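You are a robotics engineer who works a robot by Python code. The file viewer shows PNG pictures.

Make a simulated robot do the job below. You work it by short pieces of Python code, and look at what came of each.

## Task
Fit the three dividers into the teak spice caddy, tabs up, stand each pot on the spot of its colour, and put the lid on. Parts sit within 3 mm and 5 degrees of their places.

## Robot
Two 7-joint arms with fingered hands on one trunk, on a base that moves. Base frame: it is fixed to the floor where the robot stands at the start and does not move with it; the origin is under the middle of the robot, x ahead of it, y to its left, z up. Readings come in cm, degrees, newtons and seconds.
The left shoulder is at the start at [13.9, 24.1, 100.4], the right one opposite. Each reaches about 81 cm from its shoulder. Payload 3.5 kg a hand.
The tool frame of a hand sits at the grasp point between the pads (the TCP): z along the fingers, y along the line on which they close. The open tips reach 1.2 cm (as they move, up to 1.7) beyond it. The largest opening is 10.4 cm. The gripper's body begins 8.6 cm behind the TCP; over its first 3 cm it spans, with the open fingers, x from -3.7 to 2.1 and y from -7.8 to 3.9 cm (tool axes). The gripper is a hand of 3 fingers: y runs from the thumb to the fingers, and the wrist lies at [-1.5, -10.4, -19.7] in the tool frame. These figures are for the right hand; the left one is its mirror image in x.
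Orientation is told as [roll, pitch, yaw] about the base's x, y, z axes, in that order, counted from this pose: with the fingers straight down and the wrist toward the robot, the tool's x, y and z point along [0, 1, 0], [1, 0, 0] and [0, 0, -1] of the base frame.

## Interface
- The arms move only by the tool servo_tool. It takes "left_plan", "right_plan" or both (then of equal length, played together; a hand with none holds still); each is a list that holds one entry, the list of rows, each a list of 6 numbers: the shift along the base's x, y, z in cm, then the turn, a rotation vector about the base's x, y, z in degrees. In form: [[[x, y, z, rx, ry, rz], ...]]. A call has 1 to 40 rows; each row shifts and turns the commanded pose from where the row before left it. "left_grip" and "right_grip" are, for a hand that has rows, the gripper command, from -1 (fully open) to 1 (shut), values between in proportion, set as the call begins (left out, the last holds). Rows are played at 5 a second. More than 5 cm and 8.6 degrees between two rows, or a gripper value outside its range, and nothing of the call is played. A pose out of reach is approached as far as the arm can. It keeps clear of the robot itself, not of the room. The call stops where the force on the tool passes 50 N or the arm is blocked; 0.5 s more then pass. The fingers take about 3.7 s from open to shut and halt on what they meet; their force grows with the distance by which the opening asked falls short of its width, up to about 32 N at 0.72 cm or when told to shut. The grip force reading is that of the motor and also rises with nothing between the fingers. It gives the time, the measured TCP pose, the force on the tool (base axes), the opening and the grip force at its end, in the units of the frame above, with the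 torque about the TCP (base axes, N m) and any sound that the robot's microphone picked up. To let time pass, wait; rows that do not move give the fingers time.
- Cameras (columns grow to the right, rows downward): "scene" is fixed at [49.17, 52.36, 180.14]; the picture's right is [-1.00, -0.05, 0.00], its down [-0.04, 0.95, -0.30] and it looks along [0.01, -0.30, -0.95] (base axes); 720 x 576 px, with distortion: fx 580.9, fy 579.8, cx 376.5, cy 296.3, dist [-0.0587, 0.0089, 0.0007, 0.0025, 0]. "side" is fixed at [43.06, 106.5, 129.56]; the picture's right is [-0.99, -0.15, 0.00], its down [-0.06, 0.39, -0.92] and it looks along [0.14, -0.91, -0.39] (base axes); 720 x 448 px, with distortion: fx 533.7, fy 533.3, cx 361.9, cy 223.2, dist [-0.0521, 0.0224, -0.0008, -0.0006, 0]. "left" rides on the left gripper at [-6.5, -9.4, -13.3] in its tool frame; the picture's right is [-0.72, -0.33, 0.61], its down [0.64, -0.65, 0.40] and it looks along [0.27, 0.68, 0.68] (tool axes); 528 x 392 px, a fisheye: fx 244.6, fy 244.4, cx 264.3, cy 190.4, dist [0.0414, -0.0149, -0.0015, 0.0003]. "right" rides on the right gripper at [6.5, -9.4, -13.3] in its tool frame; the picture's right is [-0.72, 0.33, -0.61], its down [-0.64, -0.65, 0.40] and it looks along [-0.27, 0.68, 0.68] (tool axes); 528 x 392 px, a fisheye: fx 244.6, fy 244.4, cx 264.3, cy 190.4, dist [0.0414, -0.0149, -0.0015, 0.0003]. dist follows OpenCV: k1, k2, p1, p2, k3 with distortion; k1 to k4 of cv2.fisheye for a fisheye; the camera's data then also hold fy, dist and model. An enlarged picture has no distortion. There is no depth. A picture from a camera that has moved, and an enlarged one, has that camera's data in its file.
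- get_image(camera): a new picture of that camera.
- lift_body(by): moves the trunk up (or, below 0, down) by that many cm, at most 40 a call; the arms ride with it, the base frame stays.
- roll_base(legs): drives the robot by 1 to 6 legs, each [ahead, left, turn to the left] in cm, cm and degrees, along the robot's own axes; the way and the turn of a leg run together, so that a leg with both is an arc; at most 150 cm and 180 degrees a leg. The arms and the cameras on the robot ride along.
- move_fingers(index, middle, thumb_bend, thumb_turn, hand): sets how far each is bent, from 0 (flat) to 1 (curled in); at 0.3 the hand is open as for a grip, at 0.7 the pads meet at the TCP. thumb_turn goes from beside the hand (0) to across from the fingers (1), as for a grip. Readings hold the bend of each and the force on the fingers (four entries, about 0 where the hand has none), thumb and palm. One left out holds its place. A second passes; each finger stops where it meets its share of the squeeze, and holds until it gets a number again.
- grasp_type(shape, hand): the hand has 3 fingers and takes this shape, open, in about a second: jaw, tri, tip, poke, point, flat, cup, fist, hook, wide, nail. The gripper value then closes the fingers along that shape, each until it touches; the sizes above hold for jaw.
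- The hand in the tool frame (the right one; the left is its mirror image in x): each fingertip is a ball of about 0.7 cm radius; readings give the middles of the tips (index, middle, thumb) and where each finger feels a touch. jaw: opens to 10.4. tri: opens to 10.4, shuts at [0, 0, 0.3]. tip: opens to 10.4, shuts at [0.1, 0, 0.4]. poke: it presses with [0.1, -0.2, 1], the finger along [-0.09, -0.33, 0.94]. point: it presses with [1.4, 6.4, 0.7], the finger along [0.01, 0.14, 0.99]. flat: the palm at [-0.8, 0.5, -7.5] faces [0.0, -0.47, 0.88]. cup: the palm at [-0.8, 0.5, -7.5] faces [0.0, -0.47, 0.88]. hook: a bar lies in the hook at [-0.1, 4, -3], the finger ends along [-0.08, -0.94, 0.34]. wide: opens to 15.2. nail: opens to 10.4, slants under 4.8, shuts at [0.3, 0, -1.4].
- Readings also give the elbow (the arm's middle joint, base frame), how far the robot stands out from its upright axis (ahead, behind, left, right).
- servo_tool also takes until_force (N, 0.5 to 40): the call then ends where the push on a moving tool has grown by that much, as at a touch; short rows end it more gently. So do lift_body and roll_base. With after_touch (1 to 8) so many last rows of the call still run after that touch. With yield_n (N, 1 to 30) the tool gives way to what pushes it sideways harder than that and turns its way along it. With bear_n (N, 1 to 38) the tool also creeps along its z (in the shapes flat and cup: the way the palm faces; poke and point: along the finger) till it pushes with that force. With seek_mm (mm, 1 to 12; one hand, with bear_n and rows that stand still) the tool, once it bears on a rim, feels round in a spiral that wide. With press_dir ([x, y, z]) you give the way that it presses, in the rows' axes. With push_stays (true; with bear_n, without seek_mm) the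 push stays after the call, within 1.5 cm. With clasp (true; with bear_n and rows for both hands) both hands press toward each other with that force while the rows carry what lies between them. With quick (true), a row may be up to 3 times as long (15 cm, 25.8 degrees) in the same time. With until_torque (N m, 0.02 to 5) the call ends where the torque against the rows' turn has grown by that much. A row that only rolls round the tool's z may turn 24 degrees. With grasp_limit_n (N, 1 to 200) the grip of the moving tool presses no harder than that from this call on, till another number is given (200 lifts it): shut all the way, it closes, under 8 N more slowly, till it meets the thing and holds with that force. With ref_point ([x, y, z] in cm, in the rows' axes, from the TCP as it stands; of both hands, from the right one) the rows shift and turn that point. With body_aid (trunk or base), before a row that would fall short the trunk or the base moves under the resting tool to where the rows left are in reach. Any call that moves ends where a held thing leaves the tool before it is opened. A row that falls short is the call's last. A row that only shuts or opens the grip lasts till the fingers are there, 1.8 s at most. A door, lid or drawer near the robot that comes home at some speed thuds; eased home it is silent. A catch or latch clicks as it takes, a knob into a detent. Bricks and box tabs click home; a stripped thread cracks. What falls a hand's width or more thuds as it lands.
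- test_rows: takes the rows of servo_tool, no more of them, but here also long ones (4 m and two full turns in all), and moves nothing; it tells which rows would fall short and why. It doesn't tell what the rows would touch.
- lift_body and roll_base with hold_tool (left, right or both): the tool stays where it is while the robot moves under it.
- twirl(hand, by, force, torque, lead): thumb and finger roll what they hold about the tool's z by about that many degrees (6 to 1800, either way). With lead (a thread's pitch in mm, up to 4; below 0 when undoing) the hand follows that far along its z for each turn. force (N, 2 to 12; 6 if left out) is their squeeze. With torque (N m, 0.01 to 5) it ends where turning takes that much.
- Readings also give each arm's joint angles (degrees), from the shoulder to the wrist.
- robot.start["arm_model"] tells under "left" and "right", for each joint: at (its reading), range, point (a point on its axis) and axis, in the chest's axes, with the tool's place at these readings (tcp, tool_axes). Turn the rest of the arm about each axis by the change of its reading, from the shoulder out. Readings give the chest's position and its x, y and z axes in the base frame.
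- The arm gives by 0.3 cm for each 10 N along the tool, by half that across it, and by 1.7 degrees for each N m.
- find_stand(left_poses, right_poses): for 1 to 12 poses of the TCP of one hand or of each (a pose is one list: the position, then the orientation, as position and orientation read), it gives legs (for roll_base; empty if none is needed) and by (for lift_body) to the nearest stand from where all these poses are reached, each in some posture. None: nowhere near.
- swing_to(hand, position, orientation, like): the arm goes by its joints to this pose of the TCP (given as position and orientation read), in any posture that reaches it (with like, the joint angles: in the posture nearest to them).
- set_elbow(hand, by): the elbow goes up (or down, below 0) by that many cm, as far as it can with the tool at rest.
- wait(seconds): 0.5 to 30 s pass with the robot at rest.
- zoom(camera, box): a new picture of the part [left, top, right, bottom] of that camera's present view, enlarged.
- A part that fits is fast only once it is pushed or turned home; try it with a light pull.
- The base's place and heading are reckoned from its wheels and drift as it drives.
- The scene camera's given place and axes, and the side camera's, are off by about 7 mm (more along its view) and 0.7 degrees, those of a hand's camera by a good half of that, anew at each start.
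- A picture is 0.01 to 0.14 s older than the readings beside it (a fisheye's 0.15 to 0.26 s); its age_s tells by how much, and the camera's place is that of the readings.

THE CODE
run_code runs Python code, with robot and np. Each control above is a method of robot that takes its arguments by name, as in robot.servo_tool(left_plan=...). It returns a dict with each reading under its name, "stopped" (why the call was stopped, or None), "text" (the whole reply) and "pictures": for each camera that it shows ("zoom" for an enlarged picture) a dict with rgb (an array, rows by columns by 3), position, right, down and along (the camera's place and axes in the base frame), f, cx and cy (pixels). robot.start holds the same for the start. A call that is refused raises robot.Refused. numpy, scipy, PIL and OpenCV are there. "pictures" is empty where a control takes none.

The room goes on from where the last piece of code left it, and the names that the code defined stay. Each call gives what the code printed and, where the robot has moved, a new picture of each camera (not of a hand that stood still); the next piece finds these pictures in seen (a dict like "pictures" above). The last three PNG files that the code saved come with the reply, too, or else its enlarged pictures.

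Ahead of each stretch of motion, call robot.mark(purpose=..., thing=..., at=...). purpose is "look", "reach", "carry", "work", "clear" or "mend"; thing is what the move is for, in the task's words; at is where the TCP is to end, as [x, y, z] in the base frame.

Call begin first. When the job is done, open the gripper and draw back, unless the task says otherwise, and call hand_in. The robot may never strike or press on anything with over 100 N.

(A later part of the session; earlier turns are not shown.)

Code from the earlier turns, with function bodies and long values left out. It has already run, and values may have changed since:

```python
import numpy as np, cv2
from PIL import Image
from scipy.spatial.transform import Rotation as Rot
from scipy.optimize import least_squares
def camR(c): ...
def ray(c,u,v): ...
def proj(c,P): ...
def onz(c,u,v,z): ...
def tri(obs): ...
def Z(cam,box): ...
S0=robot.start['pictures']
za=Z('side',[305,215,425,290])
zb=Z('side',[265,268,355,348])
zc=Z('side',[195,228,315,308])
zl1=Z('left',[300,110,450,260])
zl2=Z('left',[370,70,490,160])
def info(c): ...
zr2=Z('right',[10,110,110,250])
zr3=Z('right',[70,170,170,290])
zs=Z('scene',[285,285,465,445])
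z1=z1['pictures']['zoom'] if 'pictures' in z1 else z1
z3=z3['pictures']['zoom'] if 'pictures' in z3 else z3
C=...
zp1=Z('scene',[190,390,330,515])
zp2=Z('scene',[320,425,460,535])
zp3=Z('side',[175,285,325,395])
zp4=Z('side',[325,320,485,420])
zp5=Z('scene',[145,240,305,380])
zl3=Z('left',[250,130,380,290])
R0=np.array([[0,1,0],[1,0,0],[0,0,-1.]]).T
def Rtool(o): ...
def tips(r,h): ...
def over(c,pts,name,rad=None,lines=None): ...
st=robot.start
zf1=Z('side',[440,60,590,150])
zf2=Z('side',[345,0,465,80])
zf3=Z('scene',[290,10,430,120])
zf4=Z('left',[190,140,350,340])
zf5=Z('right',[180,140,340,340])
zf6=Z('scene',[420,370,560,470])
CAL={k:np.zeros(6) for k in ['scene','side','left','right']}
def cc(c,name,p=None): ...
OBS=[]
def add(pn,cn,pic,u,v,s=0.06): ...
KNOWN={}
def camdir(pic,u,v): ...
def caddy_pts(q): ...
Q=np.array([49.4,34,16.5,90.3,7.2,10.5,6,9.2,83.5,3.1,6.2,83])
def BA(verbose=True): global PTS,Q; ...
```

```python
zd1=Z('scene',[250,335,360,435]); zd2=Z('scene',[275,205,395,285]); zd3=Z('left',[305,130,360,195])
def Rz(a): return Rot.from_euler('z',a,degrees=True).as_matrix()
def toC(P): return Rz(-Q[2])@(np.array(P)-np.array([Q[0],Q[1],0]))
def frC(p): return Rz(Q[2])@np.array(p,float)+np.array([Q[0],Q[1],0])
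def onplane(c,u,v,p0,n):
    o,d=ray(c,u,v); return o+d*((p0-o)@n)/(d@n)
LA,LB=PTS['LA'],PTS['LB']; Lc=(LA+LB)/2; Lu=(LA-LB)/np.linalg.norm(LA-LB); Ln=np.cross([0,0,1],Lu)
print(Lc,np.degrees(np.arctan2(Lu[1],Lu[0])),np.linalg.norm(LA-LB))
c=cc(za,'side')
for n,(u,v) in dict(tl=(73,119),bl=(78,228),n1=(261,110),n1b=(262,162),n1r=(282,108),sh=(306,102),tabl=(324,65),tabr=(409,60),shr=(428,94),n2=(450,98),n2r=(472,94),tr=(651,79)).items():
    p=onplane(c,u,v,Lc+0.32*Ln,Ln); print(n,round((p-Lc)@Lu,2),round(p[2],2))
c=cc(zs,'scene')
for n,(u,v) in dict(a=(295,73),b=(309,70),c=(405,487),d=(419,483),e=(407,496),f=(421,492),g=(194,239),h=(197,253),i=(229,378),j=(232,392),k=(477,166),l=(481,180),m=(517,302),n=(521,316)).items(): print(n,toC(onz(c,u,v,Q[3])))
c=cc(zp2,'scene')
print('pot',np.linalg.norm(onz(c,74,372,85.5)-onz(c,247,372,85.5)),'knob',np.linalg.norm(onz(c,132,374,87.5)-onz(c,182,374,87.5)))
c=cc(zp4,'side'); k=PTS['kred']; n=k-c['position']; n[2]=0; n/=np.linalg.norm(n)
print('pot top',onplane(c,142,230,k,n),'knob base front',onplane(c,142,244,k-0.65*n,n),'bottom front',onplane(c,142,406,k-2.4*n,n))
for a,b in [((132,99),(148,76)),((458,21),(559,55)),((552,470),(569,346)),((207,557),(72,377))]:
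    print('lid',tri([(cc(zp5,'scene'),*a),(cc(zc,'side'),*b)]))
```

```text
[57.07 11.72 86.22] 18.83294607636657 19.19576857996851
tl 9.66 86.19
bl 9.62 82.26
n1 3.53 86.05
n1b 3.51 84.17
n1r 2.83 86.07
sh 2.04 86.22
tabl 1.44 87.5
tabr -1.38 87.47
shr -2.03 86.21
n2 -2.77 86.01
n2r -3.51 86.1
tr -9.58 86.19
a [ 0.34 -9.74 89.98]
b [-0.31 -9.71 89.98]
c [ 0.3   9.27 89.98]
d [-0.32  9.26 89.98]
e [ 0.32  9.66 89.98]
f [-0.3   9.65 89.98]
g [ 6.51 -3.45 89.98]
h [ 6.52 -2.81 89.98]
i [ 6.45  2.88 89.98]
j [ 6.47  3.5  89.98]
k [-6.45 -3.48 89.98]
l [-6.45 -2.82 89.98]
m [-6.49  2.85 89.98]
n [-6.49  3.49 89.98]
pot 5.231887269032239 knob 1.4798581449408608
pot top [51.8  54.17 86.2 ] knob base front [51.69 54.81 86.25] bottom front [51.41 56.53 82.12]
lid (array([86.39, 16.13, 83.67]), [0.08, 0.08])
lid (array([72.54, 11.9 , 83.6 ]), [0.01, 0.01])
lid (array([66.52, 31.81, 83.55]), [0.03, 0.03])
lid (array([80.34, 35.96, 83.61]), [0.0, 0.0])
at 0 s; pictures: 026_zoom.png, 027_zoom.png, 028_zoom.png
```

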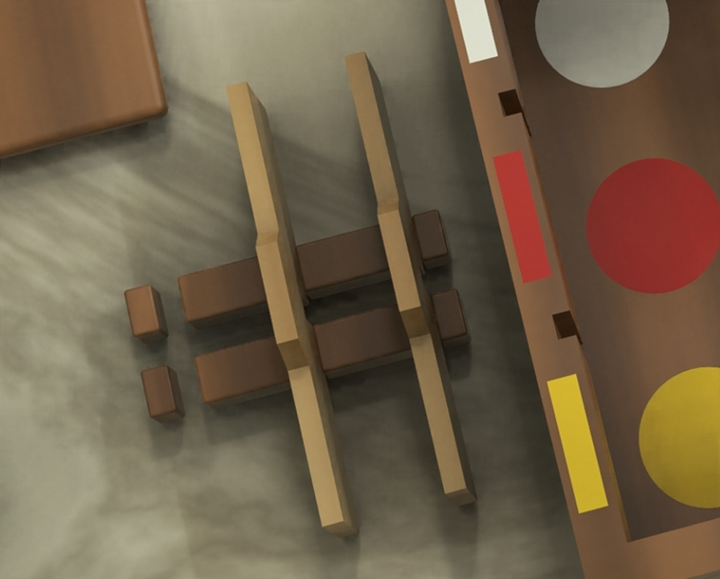

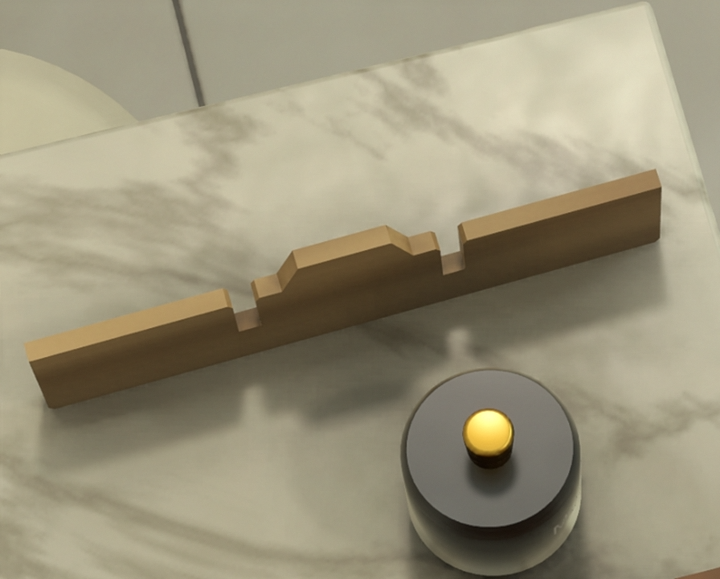

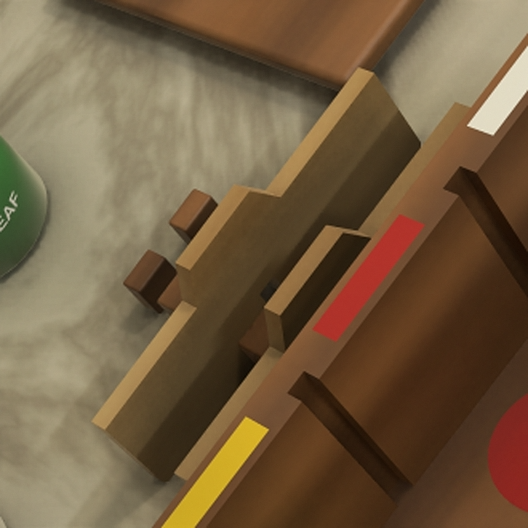

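```python
add('S1a','scene',zd1,355,54);add('S1b','scene',zd1,456,491);add('S2a','scene',zd1,237,84);add('S2b','scene',zd1,333.5,524)
add('S1a','side',zb,455.5,40.5);add('S1b','side',zb,493,280);add('S2a','side',zb,338,48);add('S2b','side',zb,357,290.5)
add('S2a','left',zd3,366,70);add('S2b','left',zd3,98.5,425);add('S1b','left',zd3,181,478)
BA(False)
for n in ['S1a','S1b','S2a','S2b']: print(n,PTS[n],toC(PTS[n]))
c=cc(zb,'side');print('thick',np.linalg.norm(onz(c,345,291,86.2)-onz(c,369,290,86.2)))
def pose(r,h='left'): return np.array(r[h+'_position'],float),Rtool(r[h+'_orientation'])
def rows_between(p0,Ra,p1,Rb,n=1):
    rv=np.degrees(Rot.from_matrix(Rb@Ra.T).as_rotvec()); return [list(np.r_[(np.array(p1)-p0)/n,rv/n])]*n
def test(seq,h='left',r=None):
    p,R=pose(r or st,h);rows=[]
    for q,o in seq:
        Rb=Rtool(o);rows+=rows_between(p,R,q,Rb);p,R=np.array(q,float),Rb
    t=robot.test_rows(**{h+'_plan':[rows]});print(t['text'])
test([([57,11.7,96],[0,0,-71]),([57,11.7,87],[0,0,-71]),([57,11.7,99],[0,0,-71]),([49,33.8,99],[0,0,16.8]),([49,33.8,88],[0,0,16.8]),([49,33.8,95],[0,0,16.8]),([62,37,95],[0,0,16.8]),([62,37,87],[0,0,16.8]),([62,37,98],[0,0,16.8]),([48,37,98],[0,0,-73]),([48,37,88],[0,0,-73]),([50,31,88],[0,0,-73]),([50,31,98],[0,0,-73]),([72,53,87],[0,0,16]),([72,53,87],[0,0,60]),([74,43,87],[0,0,-28]),([76.5,24,85],[0,0,16]),([40.4,47.5,87],[0,0,-28]),([40.4,47.5,87],[0,0,62])])
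```

```text
{'scene': array([ 1.05, -0.53,  0.15, -0.21, -0.31, -0.49]), 'side': array([0.31, 0.5 , 0.17, 0.15, 0.2 , 0.15]), 'left': array([-0.2 , -0.17, -0.44,  0.3 ,  0.12, -0.06]), 'right': array([ 0.28,  0.07, -0.51, -0.08, -0.19,  0.04])}
Q [48.98 33.76 16.77 89.98  7.23 10.49  5.95  9.14 83.44  3.14  6.32 82.35] 
sd [0.08 0.08 0.13 0.13 0.03 0.04 0.03 0.04 0.16 0.02 0.03 0.17]
rms 0.08038672218863581
  big cG left [ 0.05 -0.19 -0.  ]
  big iY left [0.11 0.14 0.1 ]
  big bG left [-0.14  0.01 -0.04]
  big bW right [0.16 0.2  0.12]
  big leftt0 side [-0.11  0.01  0.07]
  big righti0 side [0.12 0.02 0.02]
  big rightt0 scene [-0.11 -0.15  0.12]
  big lefti0 scene [-0.23  0.21  0.  ]
  big leftt0 left [0.16 0.02 0.04]
  big rightt0 right [0.24 0.1  0.02]
S1a [60.75 30.48 86.12] [10.33 -6.54 86.12]
S1b [57.03 42.78 86.13] [10.31  6.31 86.13]
S2a [64.08 31.51 86.15] [13.82 -6.52 86.15]
S2b [60.38 43.78 86.12] [13.81  6.3  86.12]
thick 0.6121027194646959
left hand would fall short: row 17 (row 17: joint 1, 2 at its end (1 is at the shoulder); short by 2.8 cm and 6.0 degrees; another posture of the arm reaches the last pose; with body_aid the robot looks for a place from which the rows are in reach)
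left fingertips at the last pose, as now bent (base frame): [[43.8, 52.3, 86.7], [42.3, 53.2, 86.6], [37.7, 42.2, 86.8]]
at 0 s; pictures: scene, side
```

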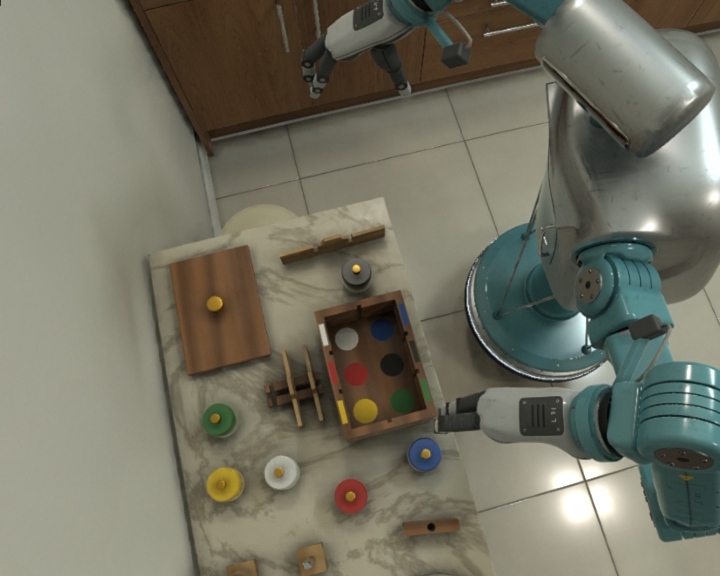

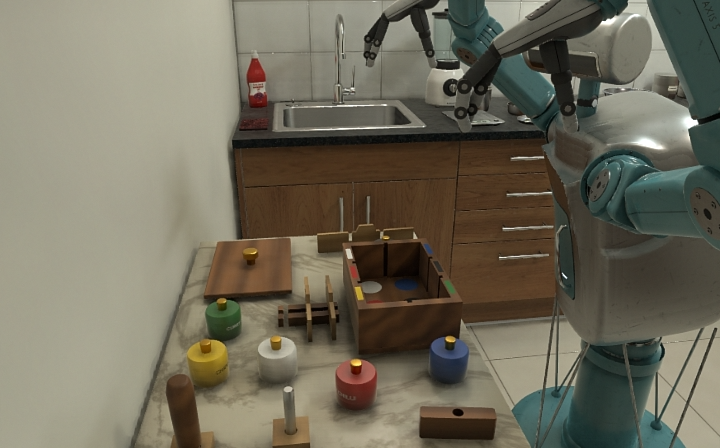

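```python
from scipy.spatial.transform import Slerp
last=st
def G(gap): return float(np.clip(1-2*gap/10.4,-1,1))
def show(r):
    print('t',r['time_s'],'stopped:',r['stopped'])
    for k in ['position','orientation','wrist_force','wrist_torque','finger_gap','finger_force','fingertips','finger forces','joint angles','elbow']: print(' ',k,r.get('left_'+k))
    for k in r:
        if k not in st: print(' +',k,r[k])
def servo(rows,gap=None,quiet=False,**kw):
    global last
    a=dict(left_plan=[[[float(x) for x in r] for r in rows]]);a.update(kw)
    if gap is not None: a['left_grip']=G(gap)
    last=robot.servo_tool(**a)
    if not quiet or last['stopped']: show(last)
    return last
def path_rows(wps,ori,v=3.2,w=6.5,blend=3.0,rot=(0,1),nmin=3,start=None):
    p0,Ra=start or pose(last); Rb=Rtool(ori) if np.ndim(ori)==1 else ori
    W=[p0]+[np.array(q,float) for q in wps]; pts=[W[0]]
    for i in range(1,len(W)-1):
        a,b,c=W[i-1:i+2]; la,lb=np.linalg.norm(b-a),np.linalg.norm(c-b)
        s=b+(a-b)/la*min(blend,la*.5); e=b+(c-b)/lb*min(blend,lb*.5)
        pts+=[(1-t)**2*s+2*t*(1-t)*b+t*t*e for t in np.linspace(0,1,12)]
    pts.append(W[-1]);pts=np.array(pts); L=np.r_[0,np.cumsum(np.linalg.norm(np.diff(pts,axis=0),axis=1)+1e-9)]
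    rv=np.degrees(Rot.from_matrix(Rb@Ra.T).as_rotvec())
    for n in range(nmin,41):
        k=min(4,n/2); t=np.arange(n)+.5; sp=np.sin(np.pi/2*np.minimum(1,np.minimum(t,n-t)/k)); s=np.r_[0,np.cumsum(sp)]/sp.sum()
        P=np.stack([np.interp(s*L[-1],L,pts[:,j]) for j in range(3)],1)
        u=np.clip((s-rot[0])/(rot[1]-rot[0]),0,1)
        if rot!=(0,1): u=0.5*u+0.5*u*u*(3-2*u)
        dP=np.diff(P,axis=0); dR=np.outer(np.diff(u),rv)
        if np.linalg.norm(dP,axis=1).max()<=v and np.linalg.norm(dR,axis=1).max()<=w: break
    return np.c_[dP,dR]
def go(wps,ori,gap=None,v=3.2,w=6.5,blend=3.0,rot=(0,1),nmin=3,**kw):
    return servo(path_rows(wps,ori,v,w,blend,rot,nmin),gap,**kw)
LA,LB=PTS['LA'],PTS['LB']; Lc=(LA+LB)/2; Lu=(LA-LB)/np.linalg.norm(LA-LB); yl=np.degrees(np.arctan2(Lu[1],Lu[0]))-90
tg=np.array([Lc[0],Lc[1],89.8])-0.15*Lu
robot.mark(purpose='reach',thing='long divider',at=[float(tg[0]),float(tg[1]),86.8])
go([tg+[0,0,6],tg],[0,0,yl],gap=2.4,blend=4,rot=(0,.93))
```

```text
t 4.2 stopped: None
  position [56.85, 11.58, 89.91]
  orientation [0.1, 0.6, -71.2]
  wrist_force [0.3, -0.4, -0.2]
  wrist_torque [0.01, -0.01, 0.01]
  finger_gap 2.37
  finger_force 0.1
  fingertips [[-0.61, 1.91, 0.34], [1.11, 1.94, 0.44], [0.02, -1.94, 0.35]]
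  finger forces [0.0, 0.0, 0.1, 0.1, 0.0, 0.0]
  joint angles [-37.1, 140.4, 61.3, 98.2, 131.1, -47.7, -28.7]
  elbow [35.76, 41.05, 112.82]
 + left joints allow a turn about the tool's z of [30.0, -80.0]
at 4 s; pictures: scene, left, side
```

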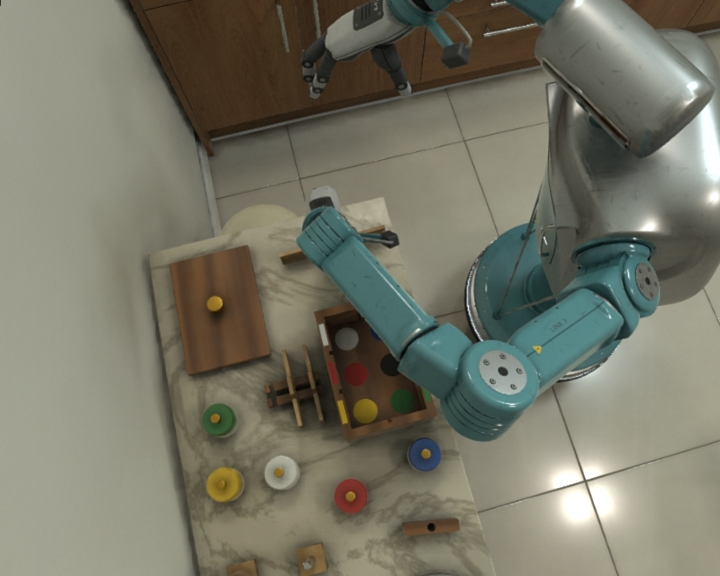

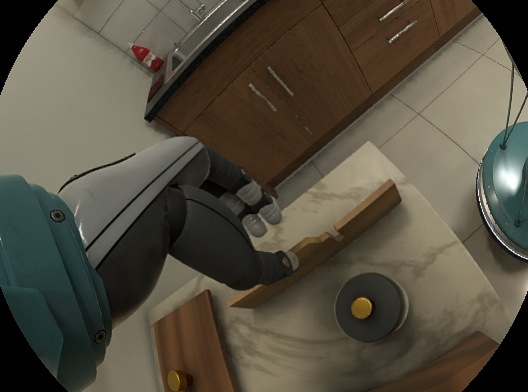

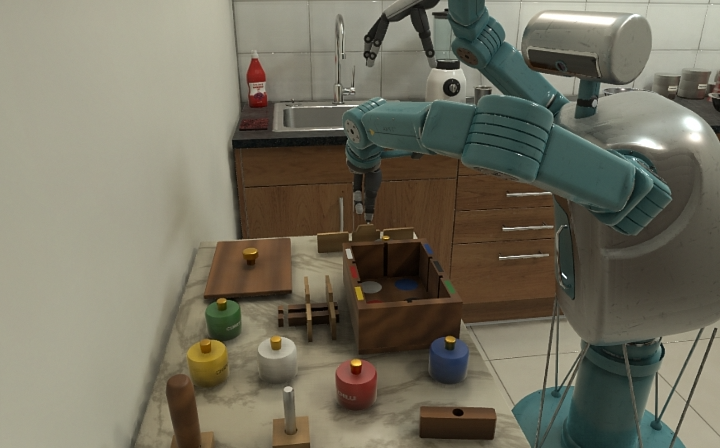

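```python
print(last['text'])
def div_lines(o,R,long=True,t=0.3):
    # o: centre of the top edge (shoulder level); R columns: along, normal, up
    h=3.85
    if long: pr=[(9.6,0),(3.5,0),(3.5,-2),(2.8,-2),(2.8,0),(2.03,0),(1.41,1.28),(-1.41,1.28),(-2.03,0),(-2.8,0),(-2.8,-2),(-3.5,-2),(-3.5,0),(-9.6,0),(-9.6,-h),(9.6,-h),(9.6,0)]
    else: pr=[(6.42,0),(2.03,0),(1.41,1.28),(-1.41,1.28),(-2.03,0),(-6.42,0),(-6.42,-h),(6.42,-h),(6.42,0)]
    return [np.array([o+R@np.array([a,s*t,b]) for a,b in pr]) for s in (1,-1)]
zh=Z('left',[215,160,425,345]); over(cc(zh,'left'),list(tips(last,'left'))+[PTS['kblack']],'a.png',0.7,div_lines(Lc,Rz(yl+90)))
zi=Z('side',[305,180,425,260]); over(cc(zi,'side'),tips(last,'left'),'b.png',0.7,div_lines(Lc,Rz(yl+90)))
Image.fromarray(zh['rgb']).resize((1056,1056),Image.LANCZOS).save('c.png')
```

```text
time_s: 4.2
left_position: [56.85, 11.58, 89.91]
left_orientation: [0.1, 0.6, -71.2]
left_wrist_force: [0.3, -0.4, -0.2]
left_wrist_torque: [0.01, -0.01, 0.01]
left_finger_gap: 2.37
left_finger_force: 0.1
left_shape: jaw
left_bend: [0.61, 0.61, 0.61, 1.0]
left_finger forces: [0.0, 0.0, 0.1, 0.1, 0.0, 0.0]
left_fingertips: [[-0.61, 1.91, 0.34], [1.11, 1.94, 0.44], [0.02, -1.94, 0.35]]
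left_joint angles: [-37.1, 140.4, 61.3, 98.2, 131.1, -47.7, -28.7]
left_elbow: [35.76, 41.05, 112.82]
right_position: [51.83, 3.42, 117.41]
right_orientation: [0.1, 0.0, 0.0]
right_wrist_force: [-0.1, 0.9, -0.5]
right_wrist_torque: [0.04, -0.02, -0.02]
right_finger_gap: 10.37
right_finger_force: 0.0
right_shape: jaw
right_bend: [0.3, 0.3, 0.3, 0.97]
right_finger forces: [0.1, 0.0, 0.0, 0.0, 0.1, 0.1]
right_fingertips: [[0.64, 5.85, 0.28], [-1.09, 5.88, 0.4], [-0.03, -5.91, 0.2]]
right_joint angles: [146.9, -3.8, -61.5, 62.1, 76.1, -115.2, 62.9]
right_elbow: [37.09, -19.36, 119.57]
left joints allow a turn about the tool's z of: [30.0, -80.0]
trunk travel left (down, up): [-10.5, 65.0]
robot x, y, heading: [-0.08, 0.14, 0.0]
stands out: [61.3, 24.0, 48.9, 30.0]
chest position: [12.11, -0.01, 101.05]
chest axes: [[0.9425, 0.0, -0.3343], [0.0, 1.0, 0.0], [0.3343, 0.0, 0.9425]]
at 4 s; pictures: a.png, b.png, c.png
```

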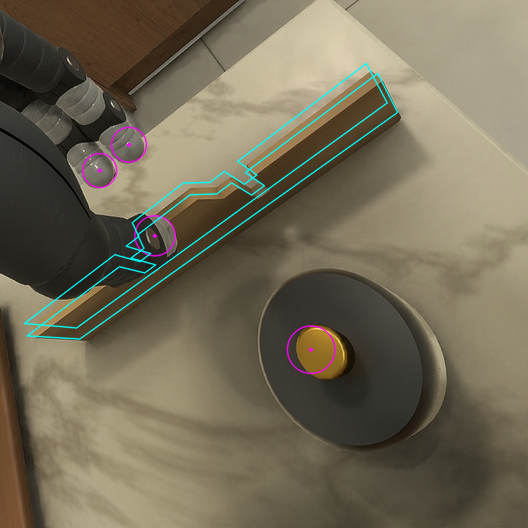

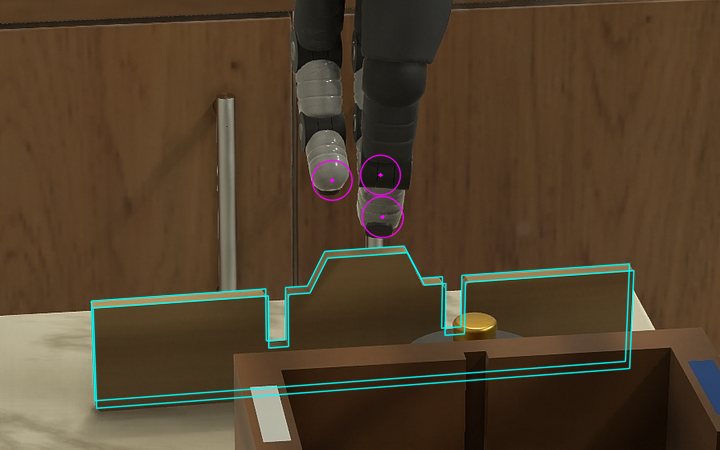

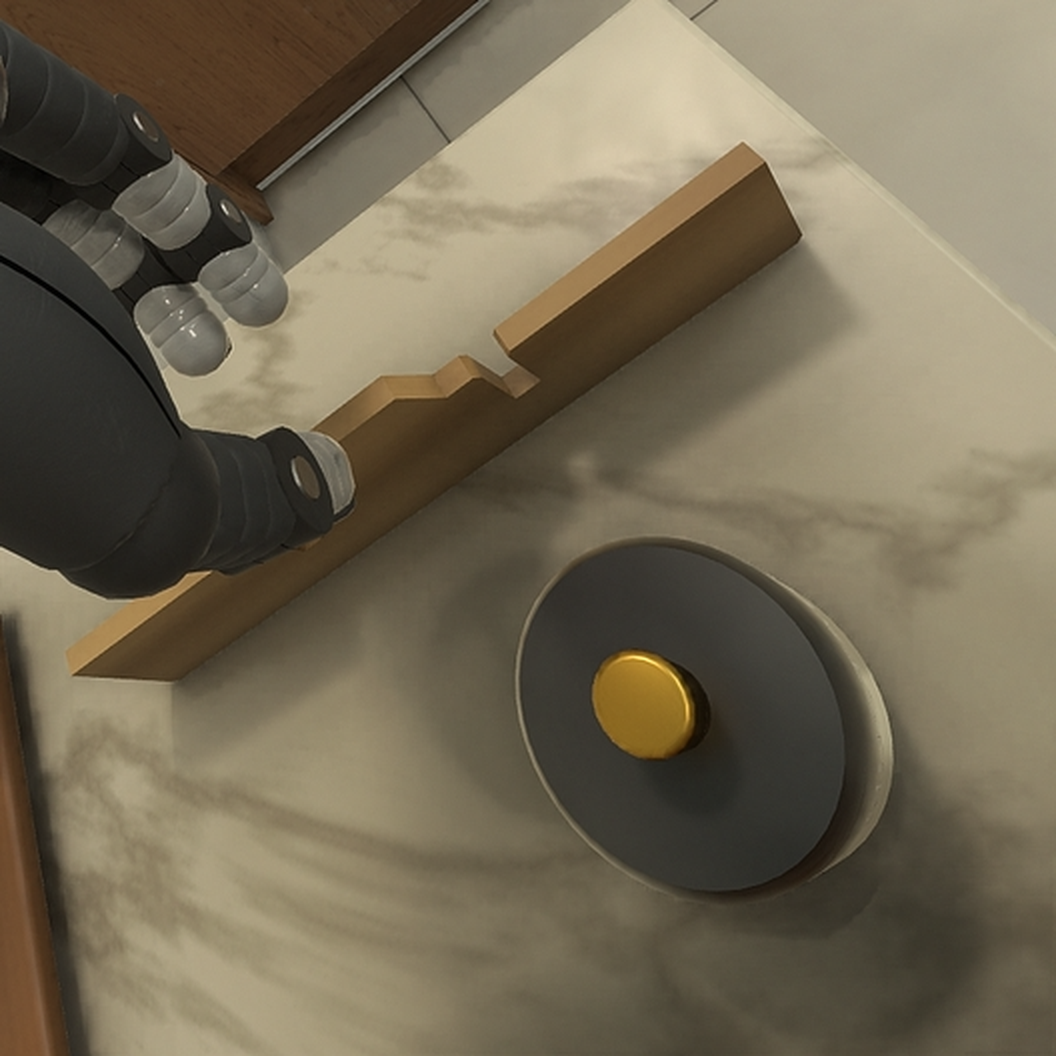

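```python
STA={0:st,1:last}   # stations of the left hand
OB=[o+(0,) for o in OBS]
def add(pn,cn,pic,u,v,s=0.05,sta=None): OB.append((pn,cn,pic,u,v,s,max(STA) if sta is None else sta))
add('LB','left',zh,377,75.8);add('LA','left',zh,34.5,332.3);add('kblack','left',zh,321.3,351.8)
add('lefti1','left',zh,127.8,146.3,.06);add('leftm1','left',zh,96.8,171.3,.06)
add('leftm1','side',zi,330,174,.1);add('leftt1','side',zi,380,215,.1)
add('LBb','left',zh,400.8,117.8);add('LAb','left',zh,87.8,340.8)
add('LBb','scene',zd2,661,239);add('LAb','scene',zd2,50,409);add('LAb','side',za,78,228);add('LBb','left',zl2,336,310)
DS={}
def BA(verbose=True,thr=0.12):
    global Q,PTS
    cp=caddy_pts(Q); sts=sorted(STA)
    free=sorted({o[0] for o in OB if o[0] not in cp and not o[0].startswith(('left','right'))})
    init=[PTS[n] if n in PTS else tri([(cc(o[2],o[1]),o[3],o[4]) for o in OB if o[0]==n])[0] for n in free]
    cams=list(CAL); dirs=[camdir(o[2],o[3],o[4]) for o in OB]; Rs=[]
    for o in OB:
        U,_,Vt=np.linalg.svd(camR(o[2])); Rs.append(U@Vt)
    nf=36+3*len(free); TP={s:tips(STA[s],'left') for s in sts}; PP={s:pose(STA[s])[0] for s in sts}
    def unpack(x):
        P=caddy_pts(x[24:36]);P.update(KNOWN);P.update({n:x[36+3*i:39+3*i] for i,n in enumerate(free)})
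        D={}
        for j,s in enumerate(sts):
            d=x[nf+6*j:nf+6*j+6]; D[s]=(d[:3],Rot.from_rotvec(np.radians(d[3:])).as_matrix())
            for n,p in zip('imt',TP[s]): P['left'+n+str(s)]=PP[s]+D[s][0]+D[s][1]@(p-PP[s])
        return P,D
    def res(x,raw=False):
        P,D=unpack(x);r=[]
        dR={c:Rot.from_rotvec(np.radians(x[6*i+3:6*i+6])).as_matrix() for i,c in enumerate(cams)}
        for o,d,R in zip(OB,dirs,Rs):
            i=cams.index(o[1]);pos=np.array(o[2]['position'])+R.T@x[6*i:6*i+3]
            w=(dR[o[1]]@R).T@d
            if o[1]=='left': s=o[6];pos=PP[s]+D[s][0]+D[s][1]@(pos-PP[s]);w=D[s][1]@w
            e=P[o[0]]-pos; e=e-w*(e@w)
            r.append(e if raw else e/o[5])
        if raw: return r
        r=list(np.concatenate(r))
        for i,c in enumerate(cams):
            s=np.array([.5,.5,.9,.5,.5,.5])*(1 if i<2 else .55); r+=list(x[6*i:6*i+6]/s)
        r+=list(x[nf:]/np.tile([.08,.08,.08,.2,.2,.2],len(sts)))
        ks=[P[n][2] for n in free if n[0]=='k' and n!='klid']; r+=list((np.array(ks)-np.mean(ks))/0.03)
        ks=[P[n][2] for n in ['LA','LB','S1a','S1b','S2a','S2b']]; r+=list((np.array(ks)-np.mean(ks))/0.03)
        return np.array(r)
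    x0=np.concatenate([np.concatenate([CAL[c] for c in cams]),Q]+init+[DS.get(s,np.zeros(6)) for s in sts])
    s=least_squares(res,x0,loss='soft_l1',f_scale=2)
    for i,c in enumerate(cams): CAL[c]=s.x[6*i:6*i+6]
    for j,k in enumerate(sts): DS[k]=s.x[nf+6*j:nf+6*j+6]
    Q=s.x[24:36];PTS=unpack(s.x)[0]
    print(CAL);print('Q',Q);print('DS',DS)
    if verbose:
        for n in free: print(n,PTS[n])
    e=res(s.x,True);print('rms',np.sqrt(np.mean(np.sum(np.square(e),1))))
    for o,ee in zip(OB,e):
        if np.linalg.norm(ee)>thr: print('  big',o[0],o[1],o[6],ee)
BA()
LA,LB=PTS['LA'],PTS['LB']; Lc=(LA+LB)/2; Lu=(LA-LB)/np.linalg.norm(LA-LB); yl=np.degrees(np.arctan2(Lu[1],Lu[0]))-90;print(Lc,yl)
```

```text
{'scene': array([ 1.04, -0.7 ,  0.12, -0.06, -0.33, -0.47]), 'side': array([0.27, 0.49, 0.01, 0.21, 0.17, 0.2 ]), 'left': array([-0.16, -0.3 , -0.55,  0.41,  0.26, -0.2 ]), 'right': array([ 0.26,  0.06, -0.5 , -0.02, -0.13,  0.03])}
Q [48.94 33.83 16.76 89.92  7.24 10.5   5.95  9.15 83.35  3.14  6.32 82.26]
DS {0: array([-0.  ,  0.01, -0.03,  0.01,  0.13,  0.04]), 1: array([ 0.1 , -0.06,  0.16, -0.04, -0.05, -0.09])}
LA [66.13 14.87 86.06]
LAb [66.07 15.12 82.1 ]
LB [47.96  8.68 86.07]
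LBb [47.87  9.05 82.46]
S1a [60.73 30.56 86.06]
S1b [57.   42.87 86.06]
S2a [64.07 31.58 86.06]
S2b [60.35 43.87 86.06]
kblack [52.56 17.4  87.58]
kblue [40.4  47.56 87.58]
kgreen [73.73 43.43 87.58]
klid [76.46 24.1  86.04]
kred [51.8  54.27 87.57]
kwhite [62.98 51.19 87.57]
kyellow [71.79 53.45 87.58]
rms 0.08402961681313761
  big cG left 0 [ 0.04 -0.17 -0.  ]
  big iY left 0 [0.1  0.14 0.09]
  big bG left 0 [-0.13  0.   -0.04]
  big bW right 0 [0.17 0.2  0.12]
  big righti0 side 0 [0.11 0.01 0.08]
  big righti0 scene 0 [-0.04 -0.1   0.07]
  big rightt0 scene 0 [-0.1  -0.18  0.14]
  big lefti0 scene 0 [-0.2   0.21 -0.  ]
  big leftt0 left 0 [0.14 0.03 0.05]
  big lefti0 left 0 [-0.1  -0.02 -0.12]
  big leftm0 left 0 [-0.11 -0.01 -0.12]
  big rightt0 right 0 [0.25 0.07 0.03]
  big leftm1 left 1 [-0.09  0.03 -0.09]
  big leftt1 side 1 [ 0.05 -0.08  0.2 ]
[57.04 11.77 86.07] -71.18518466732114
at 4 s; pictures: none, as the robot has not moved
```

```python
def tips_true(r,h): return np.array(r[h+'_position'])+np.array(r[h+'_fingertips'])@Rtool(r[h+'_orientation']).T
for off in [0.15,0.25]:
    def tips(r,h): return np.array(r[h+'_position'])+(np.array(r[h+'_fingertips'])-[0,0,off])@Rtool(r[h+'_orientation']).T
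    for n,p in zip('imt',tips(st,'right')): KNOWN['right'+n+'0']=p
    BA(False)
    LA,LB=PTS['LA'],PTS['LB']; Lc=(LA+LB)/2; Lu=(LA-LB)/np.linalg.norm(LA-LB); yl=np.degrees(np.arctan2(Lu[1],Lu[0]))-90;print(Lc,yl,PTS['LAb'],PTS['LBb'])
```

```text
{'scene': array([ 1.04, -0.74, -0.01, -0.07, -0.33, -0.47]), 'side': array([ 0.27,  0.36, -0.04,  0.2 ,  0.17,  0.2 ]), 'left': array([-0.25, -0.36, -0.65,  0.4 ,  0.27, -0.2 ]), 'right': array([ 0.35,  0.01, -0.6 , -0.03, -0.14,  0.03])}
Q [48.94 33.83 16.76 90.06  7.24 10.5   5.95  9.14 83.5   3.14  6.32 82.41]
DS {0: array([-0.  ,  0.01, -0.03,  0.01,  0.14,  0.04]), 1: array([ 0.1 , -0.06,  0.16, -0.04, -0.05, -0.08])}
rms 0.08435263819793241
  big cG left 0 [ 0.04 -0.17 -0.  ]
  big iY left 0 [0.1  0.14 0.09]
  big bG left 0 [-0.13  0.   -0.04]
  big bW right 0 [0.17 0.2  0.12]
  big righti0 side 0 [0.12 0.01 0.08]
  big righti0 scene 0 [-0.04 -0.1   0.07]
  big rightt0 scene 0 [-0.1  -0.18  0.14]
  big lefti0 scene 0 [-0.2   0.21 -0.  ]
  big leftt0 left 0 [0.14 0.03 0.05]
  big lefti0 left 0 [-0.1  -0.02 -0.12]
  big leftm0 left 0 [-0.11 -0.   -0.12]
  big rightt0 right 0 [0.26 0.06 0.04]
  big leftm1 left 1 [-0.09  0.03 -0.08]
  big leftt1 side 1 [ 0.05 -0.08  0.21]
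[57.05 11.77 86.21] -71.18621087022592 [66.07 15.12 82.25] [47.87  9.05 82.62]
{'scene': array([ 1.04, -0.76, -0.1 , -0.07, -0.33, -0.47]), 'side': array([ 0.27,  0.28, -0.07,  0.2 ,  0.17,  0.2 ]), 'left': array([-0.31, -0.39, -0.72,  0.39,  0.27, -0.2 ]), 'right': array([ 0.4 , -0.02, -0.66, -0.04, -0.14,  0.03])}
Q [48.94 33.82 16.76 90.16  7.24 10.49  5.95  9.14 83.59  3.14  6.32 82.51]
DS {0: array([-0.  ,  0.01, -0.03,  0.01,  0.15,  0.04]), 1: array([ 0.1 , -0.06,  0.16, -0.03, -0.05, -0.08])}
rms 0.08457471379777336
  big cG left 0 [ 0.04 -0.17 -0.  ]
  big iY left 0 [0.1  0.14 0.09]
  big bG left 0 [-0.13  0.   -0.04]
  big bW right 0 [0.17 0.2  0.12]
  big righti0 side 0 [0.12 0.01 0.08]
  big righti0 scene 0 [-0.04 -0.1   0.07]
  big rightt0 scene 0 [-0.1  -0.18  0.14]
  big lefti0 scene 0 [-0.2   0.21 -0.  ]
  big leftt0 left 0 [0.14 0.04 0.05]
  big lefti0 left 0 [-0.1  -0.02 -0.12]
  big leftm0 left 0 [-0.11 -0.   -0.12]
  big rightt0 right 0 [0.26 0.06 0.04]
  big leftm1 left 1 [-0.09  0.02 -0.08]
  big leftt1 side 1 [ 0.05 -0.08  0.21]
[57.05 11.77 86.31] -71.18645773097714 [66.06 15.12 82.35] [47.87  9.05 82.72]
at 4 s; pictures: none, as the robot has not moved
```

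```python
off=0.15
for n,p in zip('imt',tips(st,'right')): KNOWN['right'+n+'0']=p
import io,contextlib
with contextlib.redirect_stdout(io.StringIO()): BA(False)
robot.mark(purpose='reach',thing='long divider',at=[56.8,11.76,86.8])
go([[56.8,11.76,86.8]],[0,0,yl],v=1.2)
servo([[0]*6]*5,gap=0,grasp_limit_n=16)
```

```text
t 5.5 stopped: None
  position [56.88, 11.86, 86.88]
  orientation [0.0, 0.0, -71.4]
  wrist_force [0.3, -0.1, -0.5]
  wrist_torque [-0.02, -0.03, 0.02]
  finger_gap 2.37
  finger_force 0.0
  fingertips [[-0.61, 1.91, 0.34], [1.11, 1.94, 0.44], [0.02, -1.94, 0.35]]
  finger forces [0.1, 0.0, 0.1, 0.0, 0.1, 0.0]
  joint angles [-39.9, 139.1, 59.5, 100.6, 128.8, -43.5, -29.3]
  elbow [36.01, 42.04, 111.49]
 + left joints allow a turn about the tool's z of [40.0, -20.0]
t 7.7 stopped: None
  position [56.89, 11.86, 86.89]
  orientation [0.0, 0.0, -71.4]
  wrist_force [0.5, -0.1, -0.1]
  wrist_torque [-0.01, 0.0, 0.04]
  finger_gap 0.17
  finger_force 15.6
  fingertips [[-0.67, 0.7, 0.31], [1.06, 0.75, 0.38], [0.02, -0.78, 0.36]]
  finger forces [10.2, 4.8, 0.0, 0.0, 15.1, 0.0]
  joint angles [-39.8, 139.1, 59.5, 100.6, 128.8, -43.5, -29.3]
  elbow [36.01, 42.04, 111.49]
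 + left_mean force [-0.03, 0.12, 0.07]
 + left_touch [[-0.72, 0.37, 0.37], [1.15, 0.33, 0.34], [0.0, -0.26, 0.34]]
 + right_mean force [0.11, 0.02, 0.03]
 + left joints allow a turn about the tool's z of [40.0, -20.0]
at 8 s; pictures: scene, left, side
```

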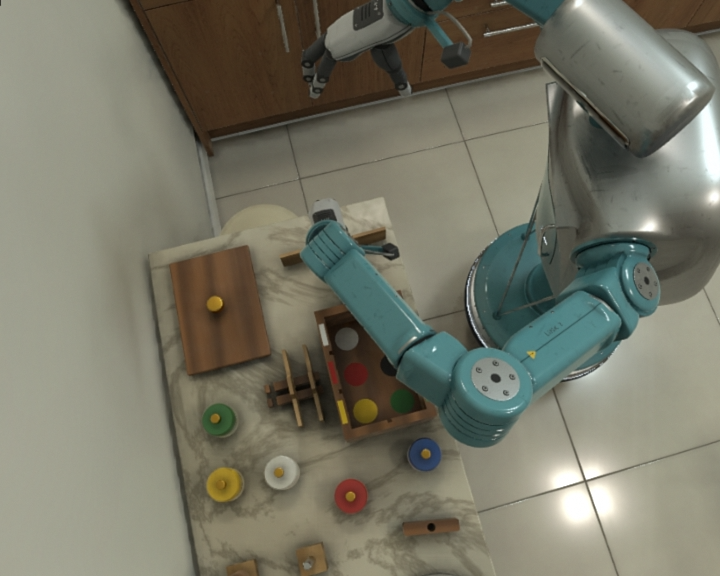

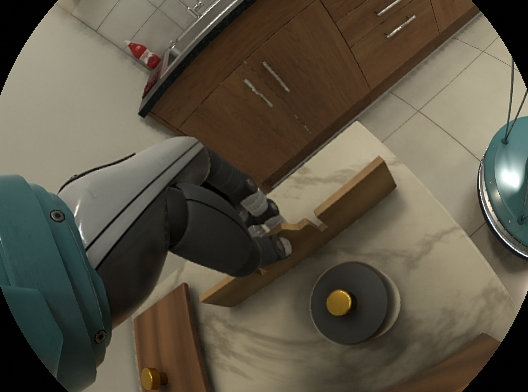

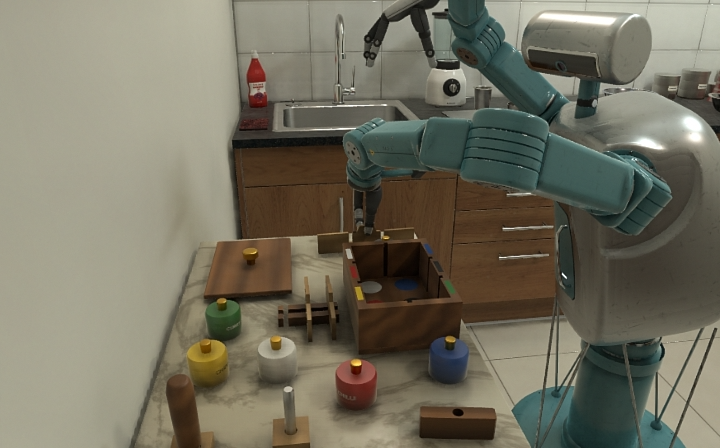

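```python
grabL=last; zg=Z('left',[190,145,410,330])
robot.mark(purpose='carry',thing='long divider',at=[48.94,33.69,88.0])
go([[56.89,11.86,97.0],[48.94,33.69,97.0],[48.94,33.69,95.15]],[0,0,16.76],rot=(0.2,0.96),v=3,w=7)
hov=last
h1=Z('left',[190,130,420,330]); h2=Z('scene',[310,280,440,440]); h3=Z('side',[340,195,470,320])
```

```text
t 13.0 stopped: None
  position [49.09, 33.77, 94.93]
  orientation [-0.1, -0.4, 16.6]
  wrist_force [0.3, 0.5, 0.6]
  wrist_torque [0.01, 0.02, 0.03]
  finger_gap 0.21
  finger_force 16.2
  fingertips [[-0.67, 0.7, 0.31], [1.06, 0.75, 0.38], [0.02, -0.78, 0.36]]
  finger forces [10.0, 5.4, 0.0, 0.0, 15.4, 0.0]
  joint angles [20.5, 121.9, 16.7, 130.6, 90.1, -64.8, 69.8]
  elbow [16.29, 49.28, 116.99]
 + left_touch [[-0.68, 0.26, 0.36], [1.13, 0.29, 0.24], [-0.02, -0.31, 0.3]]
 + left joints allow a turn about the tool's z of [210.0, -120.0]
at 13 s; pictures: scene, left, side, 040_zoom.png, 041_zoom.png, 042_zoom.png
```

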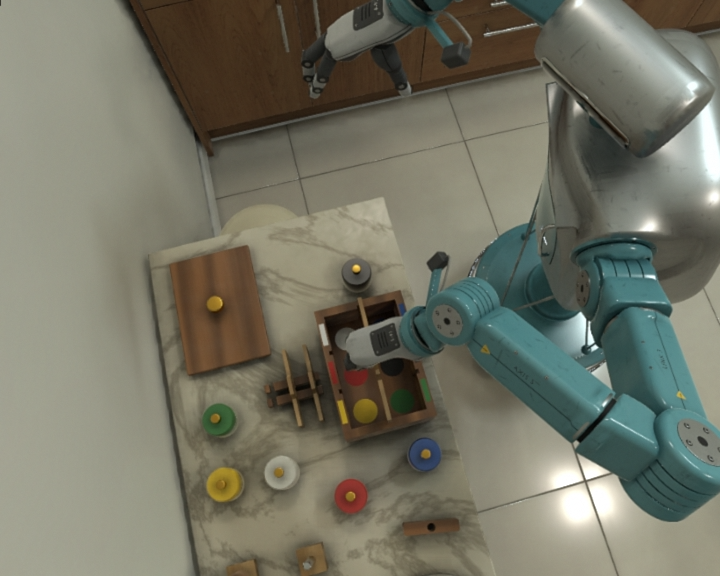

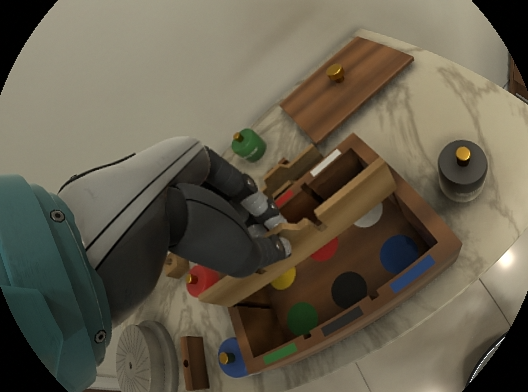

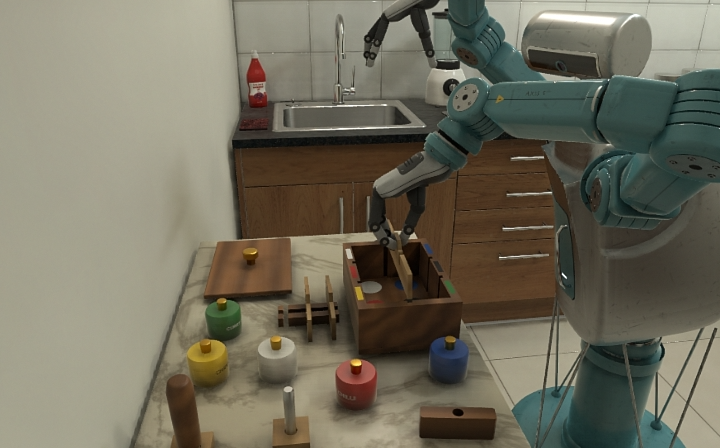

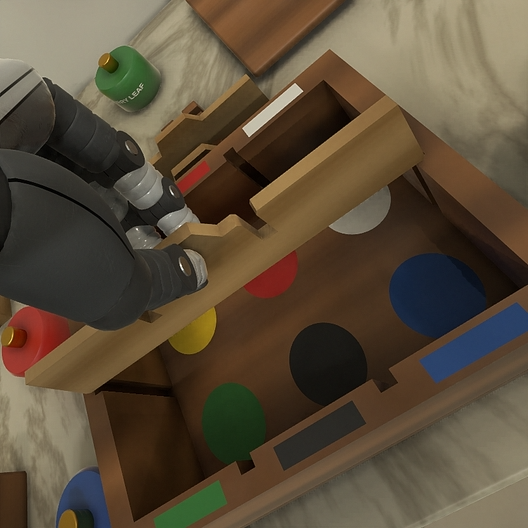

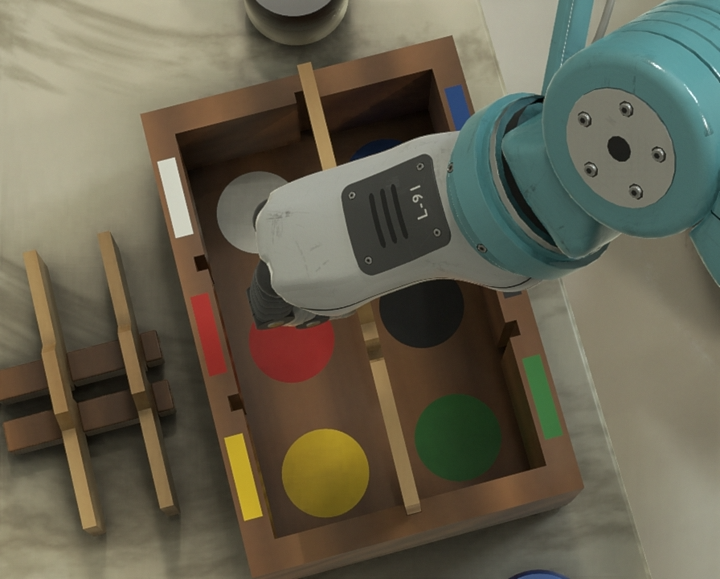

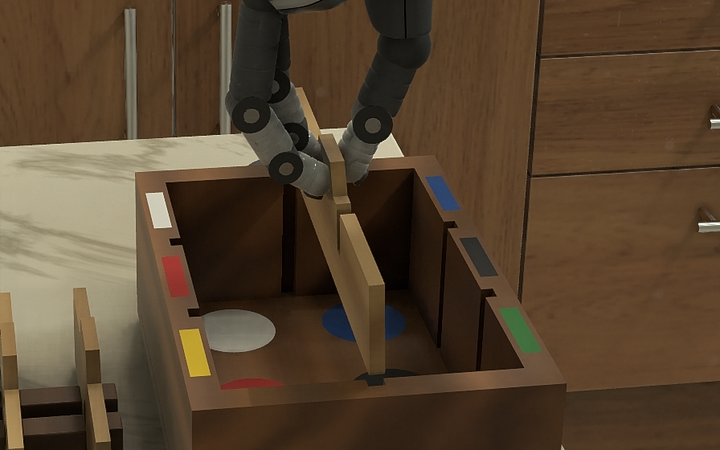

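```python
def crop(c,ctr,half=60,k=6):
    u,v=ctr; u0,v0=int(round(u-half)),int(round(v-half))
    M=np.array([[k,0,-u0*k],[0,k,-v0*k]],float)
    d=dict(c); d['rgb']=cv2.warpAffine(np.ascontiguousarray(c['rgb']),M,(2*half*k,2*half*k),flags=cv2.INTER_CUBIC)
    d['f']=c['f']*k; d['cx']=(c['cx']-u0)*k; d['cy']=(c['cy']-v0)*k
    return d
def bright(im,g=0.6): return (255*(im/255.)**g).astype(np.uint8)
def ZP(cam,P,half):
    c=cc(last['pictures'][cam] if cam=='left' else S0[cam],cam); u,v=proj(c,P)[0]
    H,W=c['rgb'].shape[:2]; hv=half if cam=='left' else half*H/W
    return Z(cam,[int(u-half),int(v-hv),int(u+half),int(v+hv)])
def save(c,name,g=0.65): Image.fromarray(bright(c['rgb'],g)).save(name)
e1=ZP('scene',frC([0,-9.6,91]),25); e2=ZP('scene',frC([0,9.6,91]),25); e3=ZP('side',frC([0,9.6,91.5]),32)
print(e1['f'],e3['f'])
save(e1,'a.png');save(e2,'b.png');save(e3,'c.png')
```

```text
8351.1 5979.3
at 13 s; pictures: a.png, b.png, c.png
```

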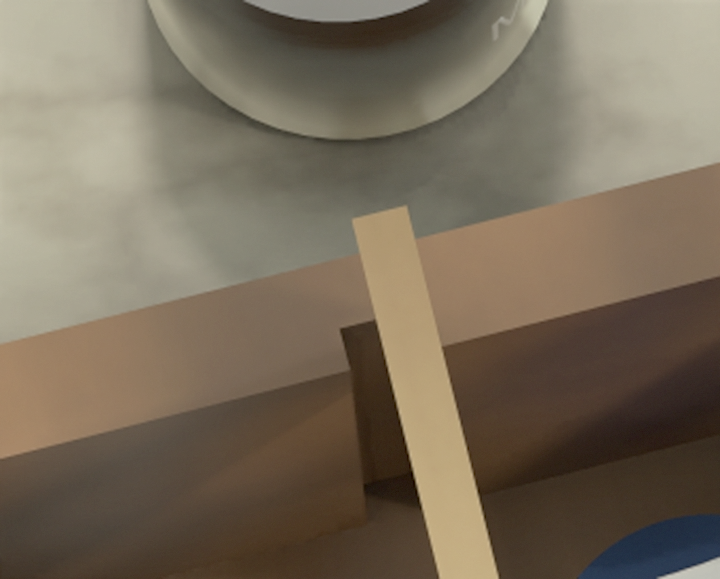

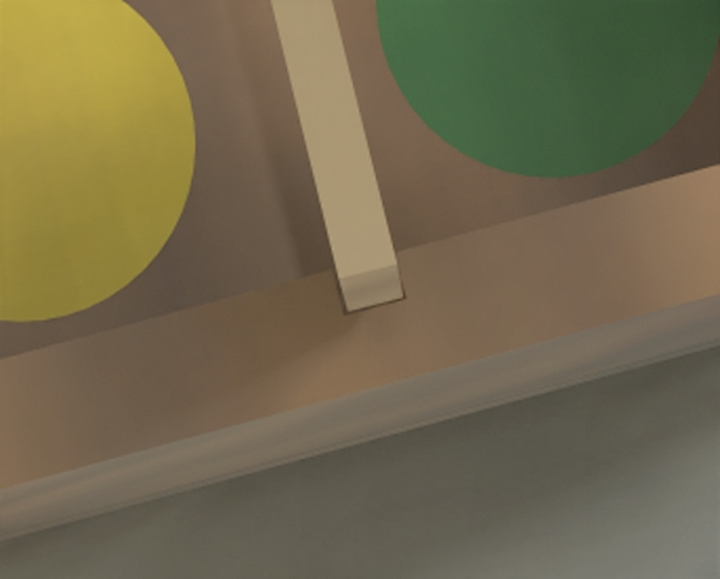

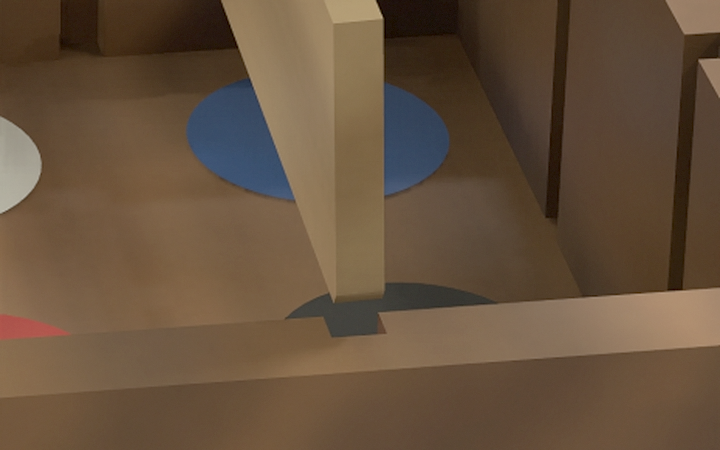

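```python
e4=ZP('left',frC([0,-9.6,91.5]),35); e5=ZP('left',frC([0,9.6,91.5]),28); e6=ZP('side',frC([0,-9.6,91.5]),32)
save(e4,'a.png');save(e5,'b.png');save(e6,'c.png')
```

```text
Traceback (most recent call last):
  File "code19", line 2, in <module>
    e4=ZP('left',frC([0,-9.6,91.5]),35); e5=ZP('left',frC([0,9.6,91.5]),28); e6=ZP('side',frC([0,-9.6,91.5]),32)
  File "code18", line 10, in ZP
    c=cc(last['pictures'][cam] if cam=='left' else S0[cam],cam); u,v=proj(c,P)[0]
         ~~~~~~~~~~~~~~~~^^^^^
KeyError: 'left'
at 13 s; pictures: none, as the robot has not moved
```

```python
def ZP(cam,P,half):
    c=cc(robot.get_image(camera='left')['pictures']['left'] if cam=='left' else S0[cam],cam); u,v=proj(c,P)[0]
    H,W=c['rgb'].shape[:2]; hv=half if cam in('left','right') else half*H/W
    return Z(cam,[max(0,int(u-half)),max(0,int(v-hv)),min(W,int(u+half)),min(H,int(v+hv))])
e4=ZP('left',frC([0,-9.6,91.5]),35); e5=ZP('left',frC([0,9.6,91.5]),28); e6=ZP('right',frC([0,-9.6,91.5]),18)
save(e4,'a.png');save(e5,'b.png');save(e6,'c.png')
```

```text
at 13 s; pictures: a.png, b.png, c.png
```

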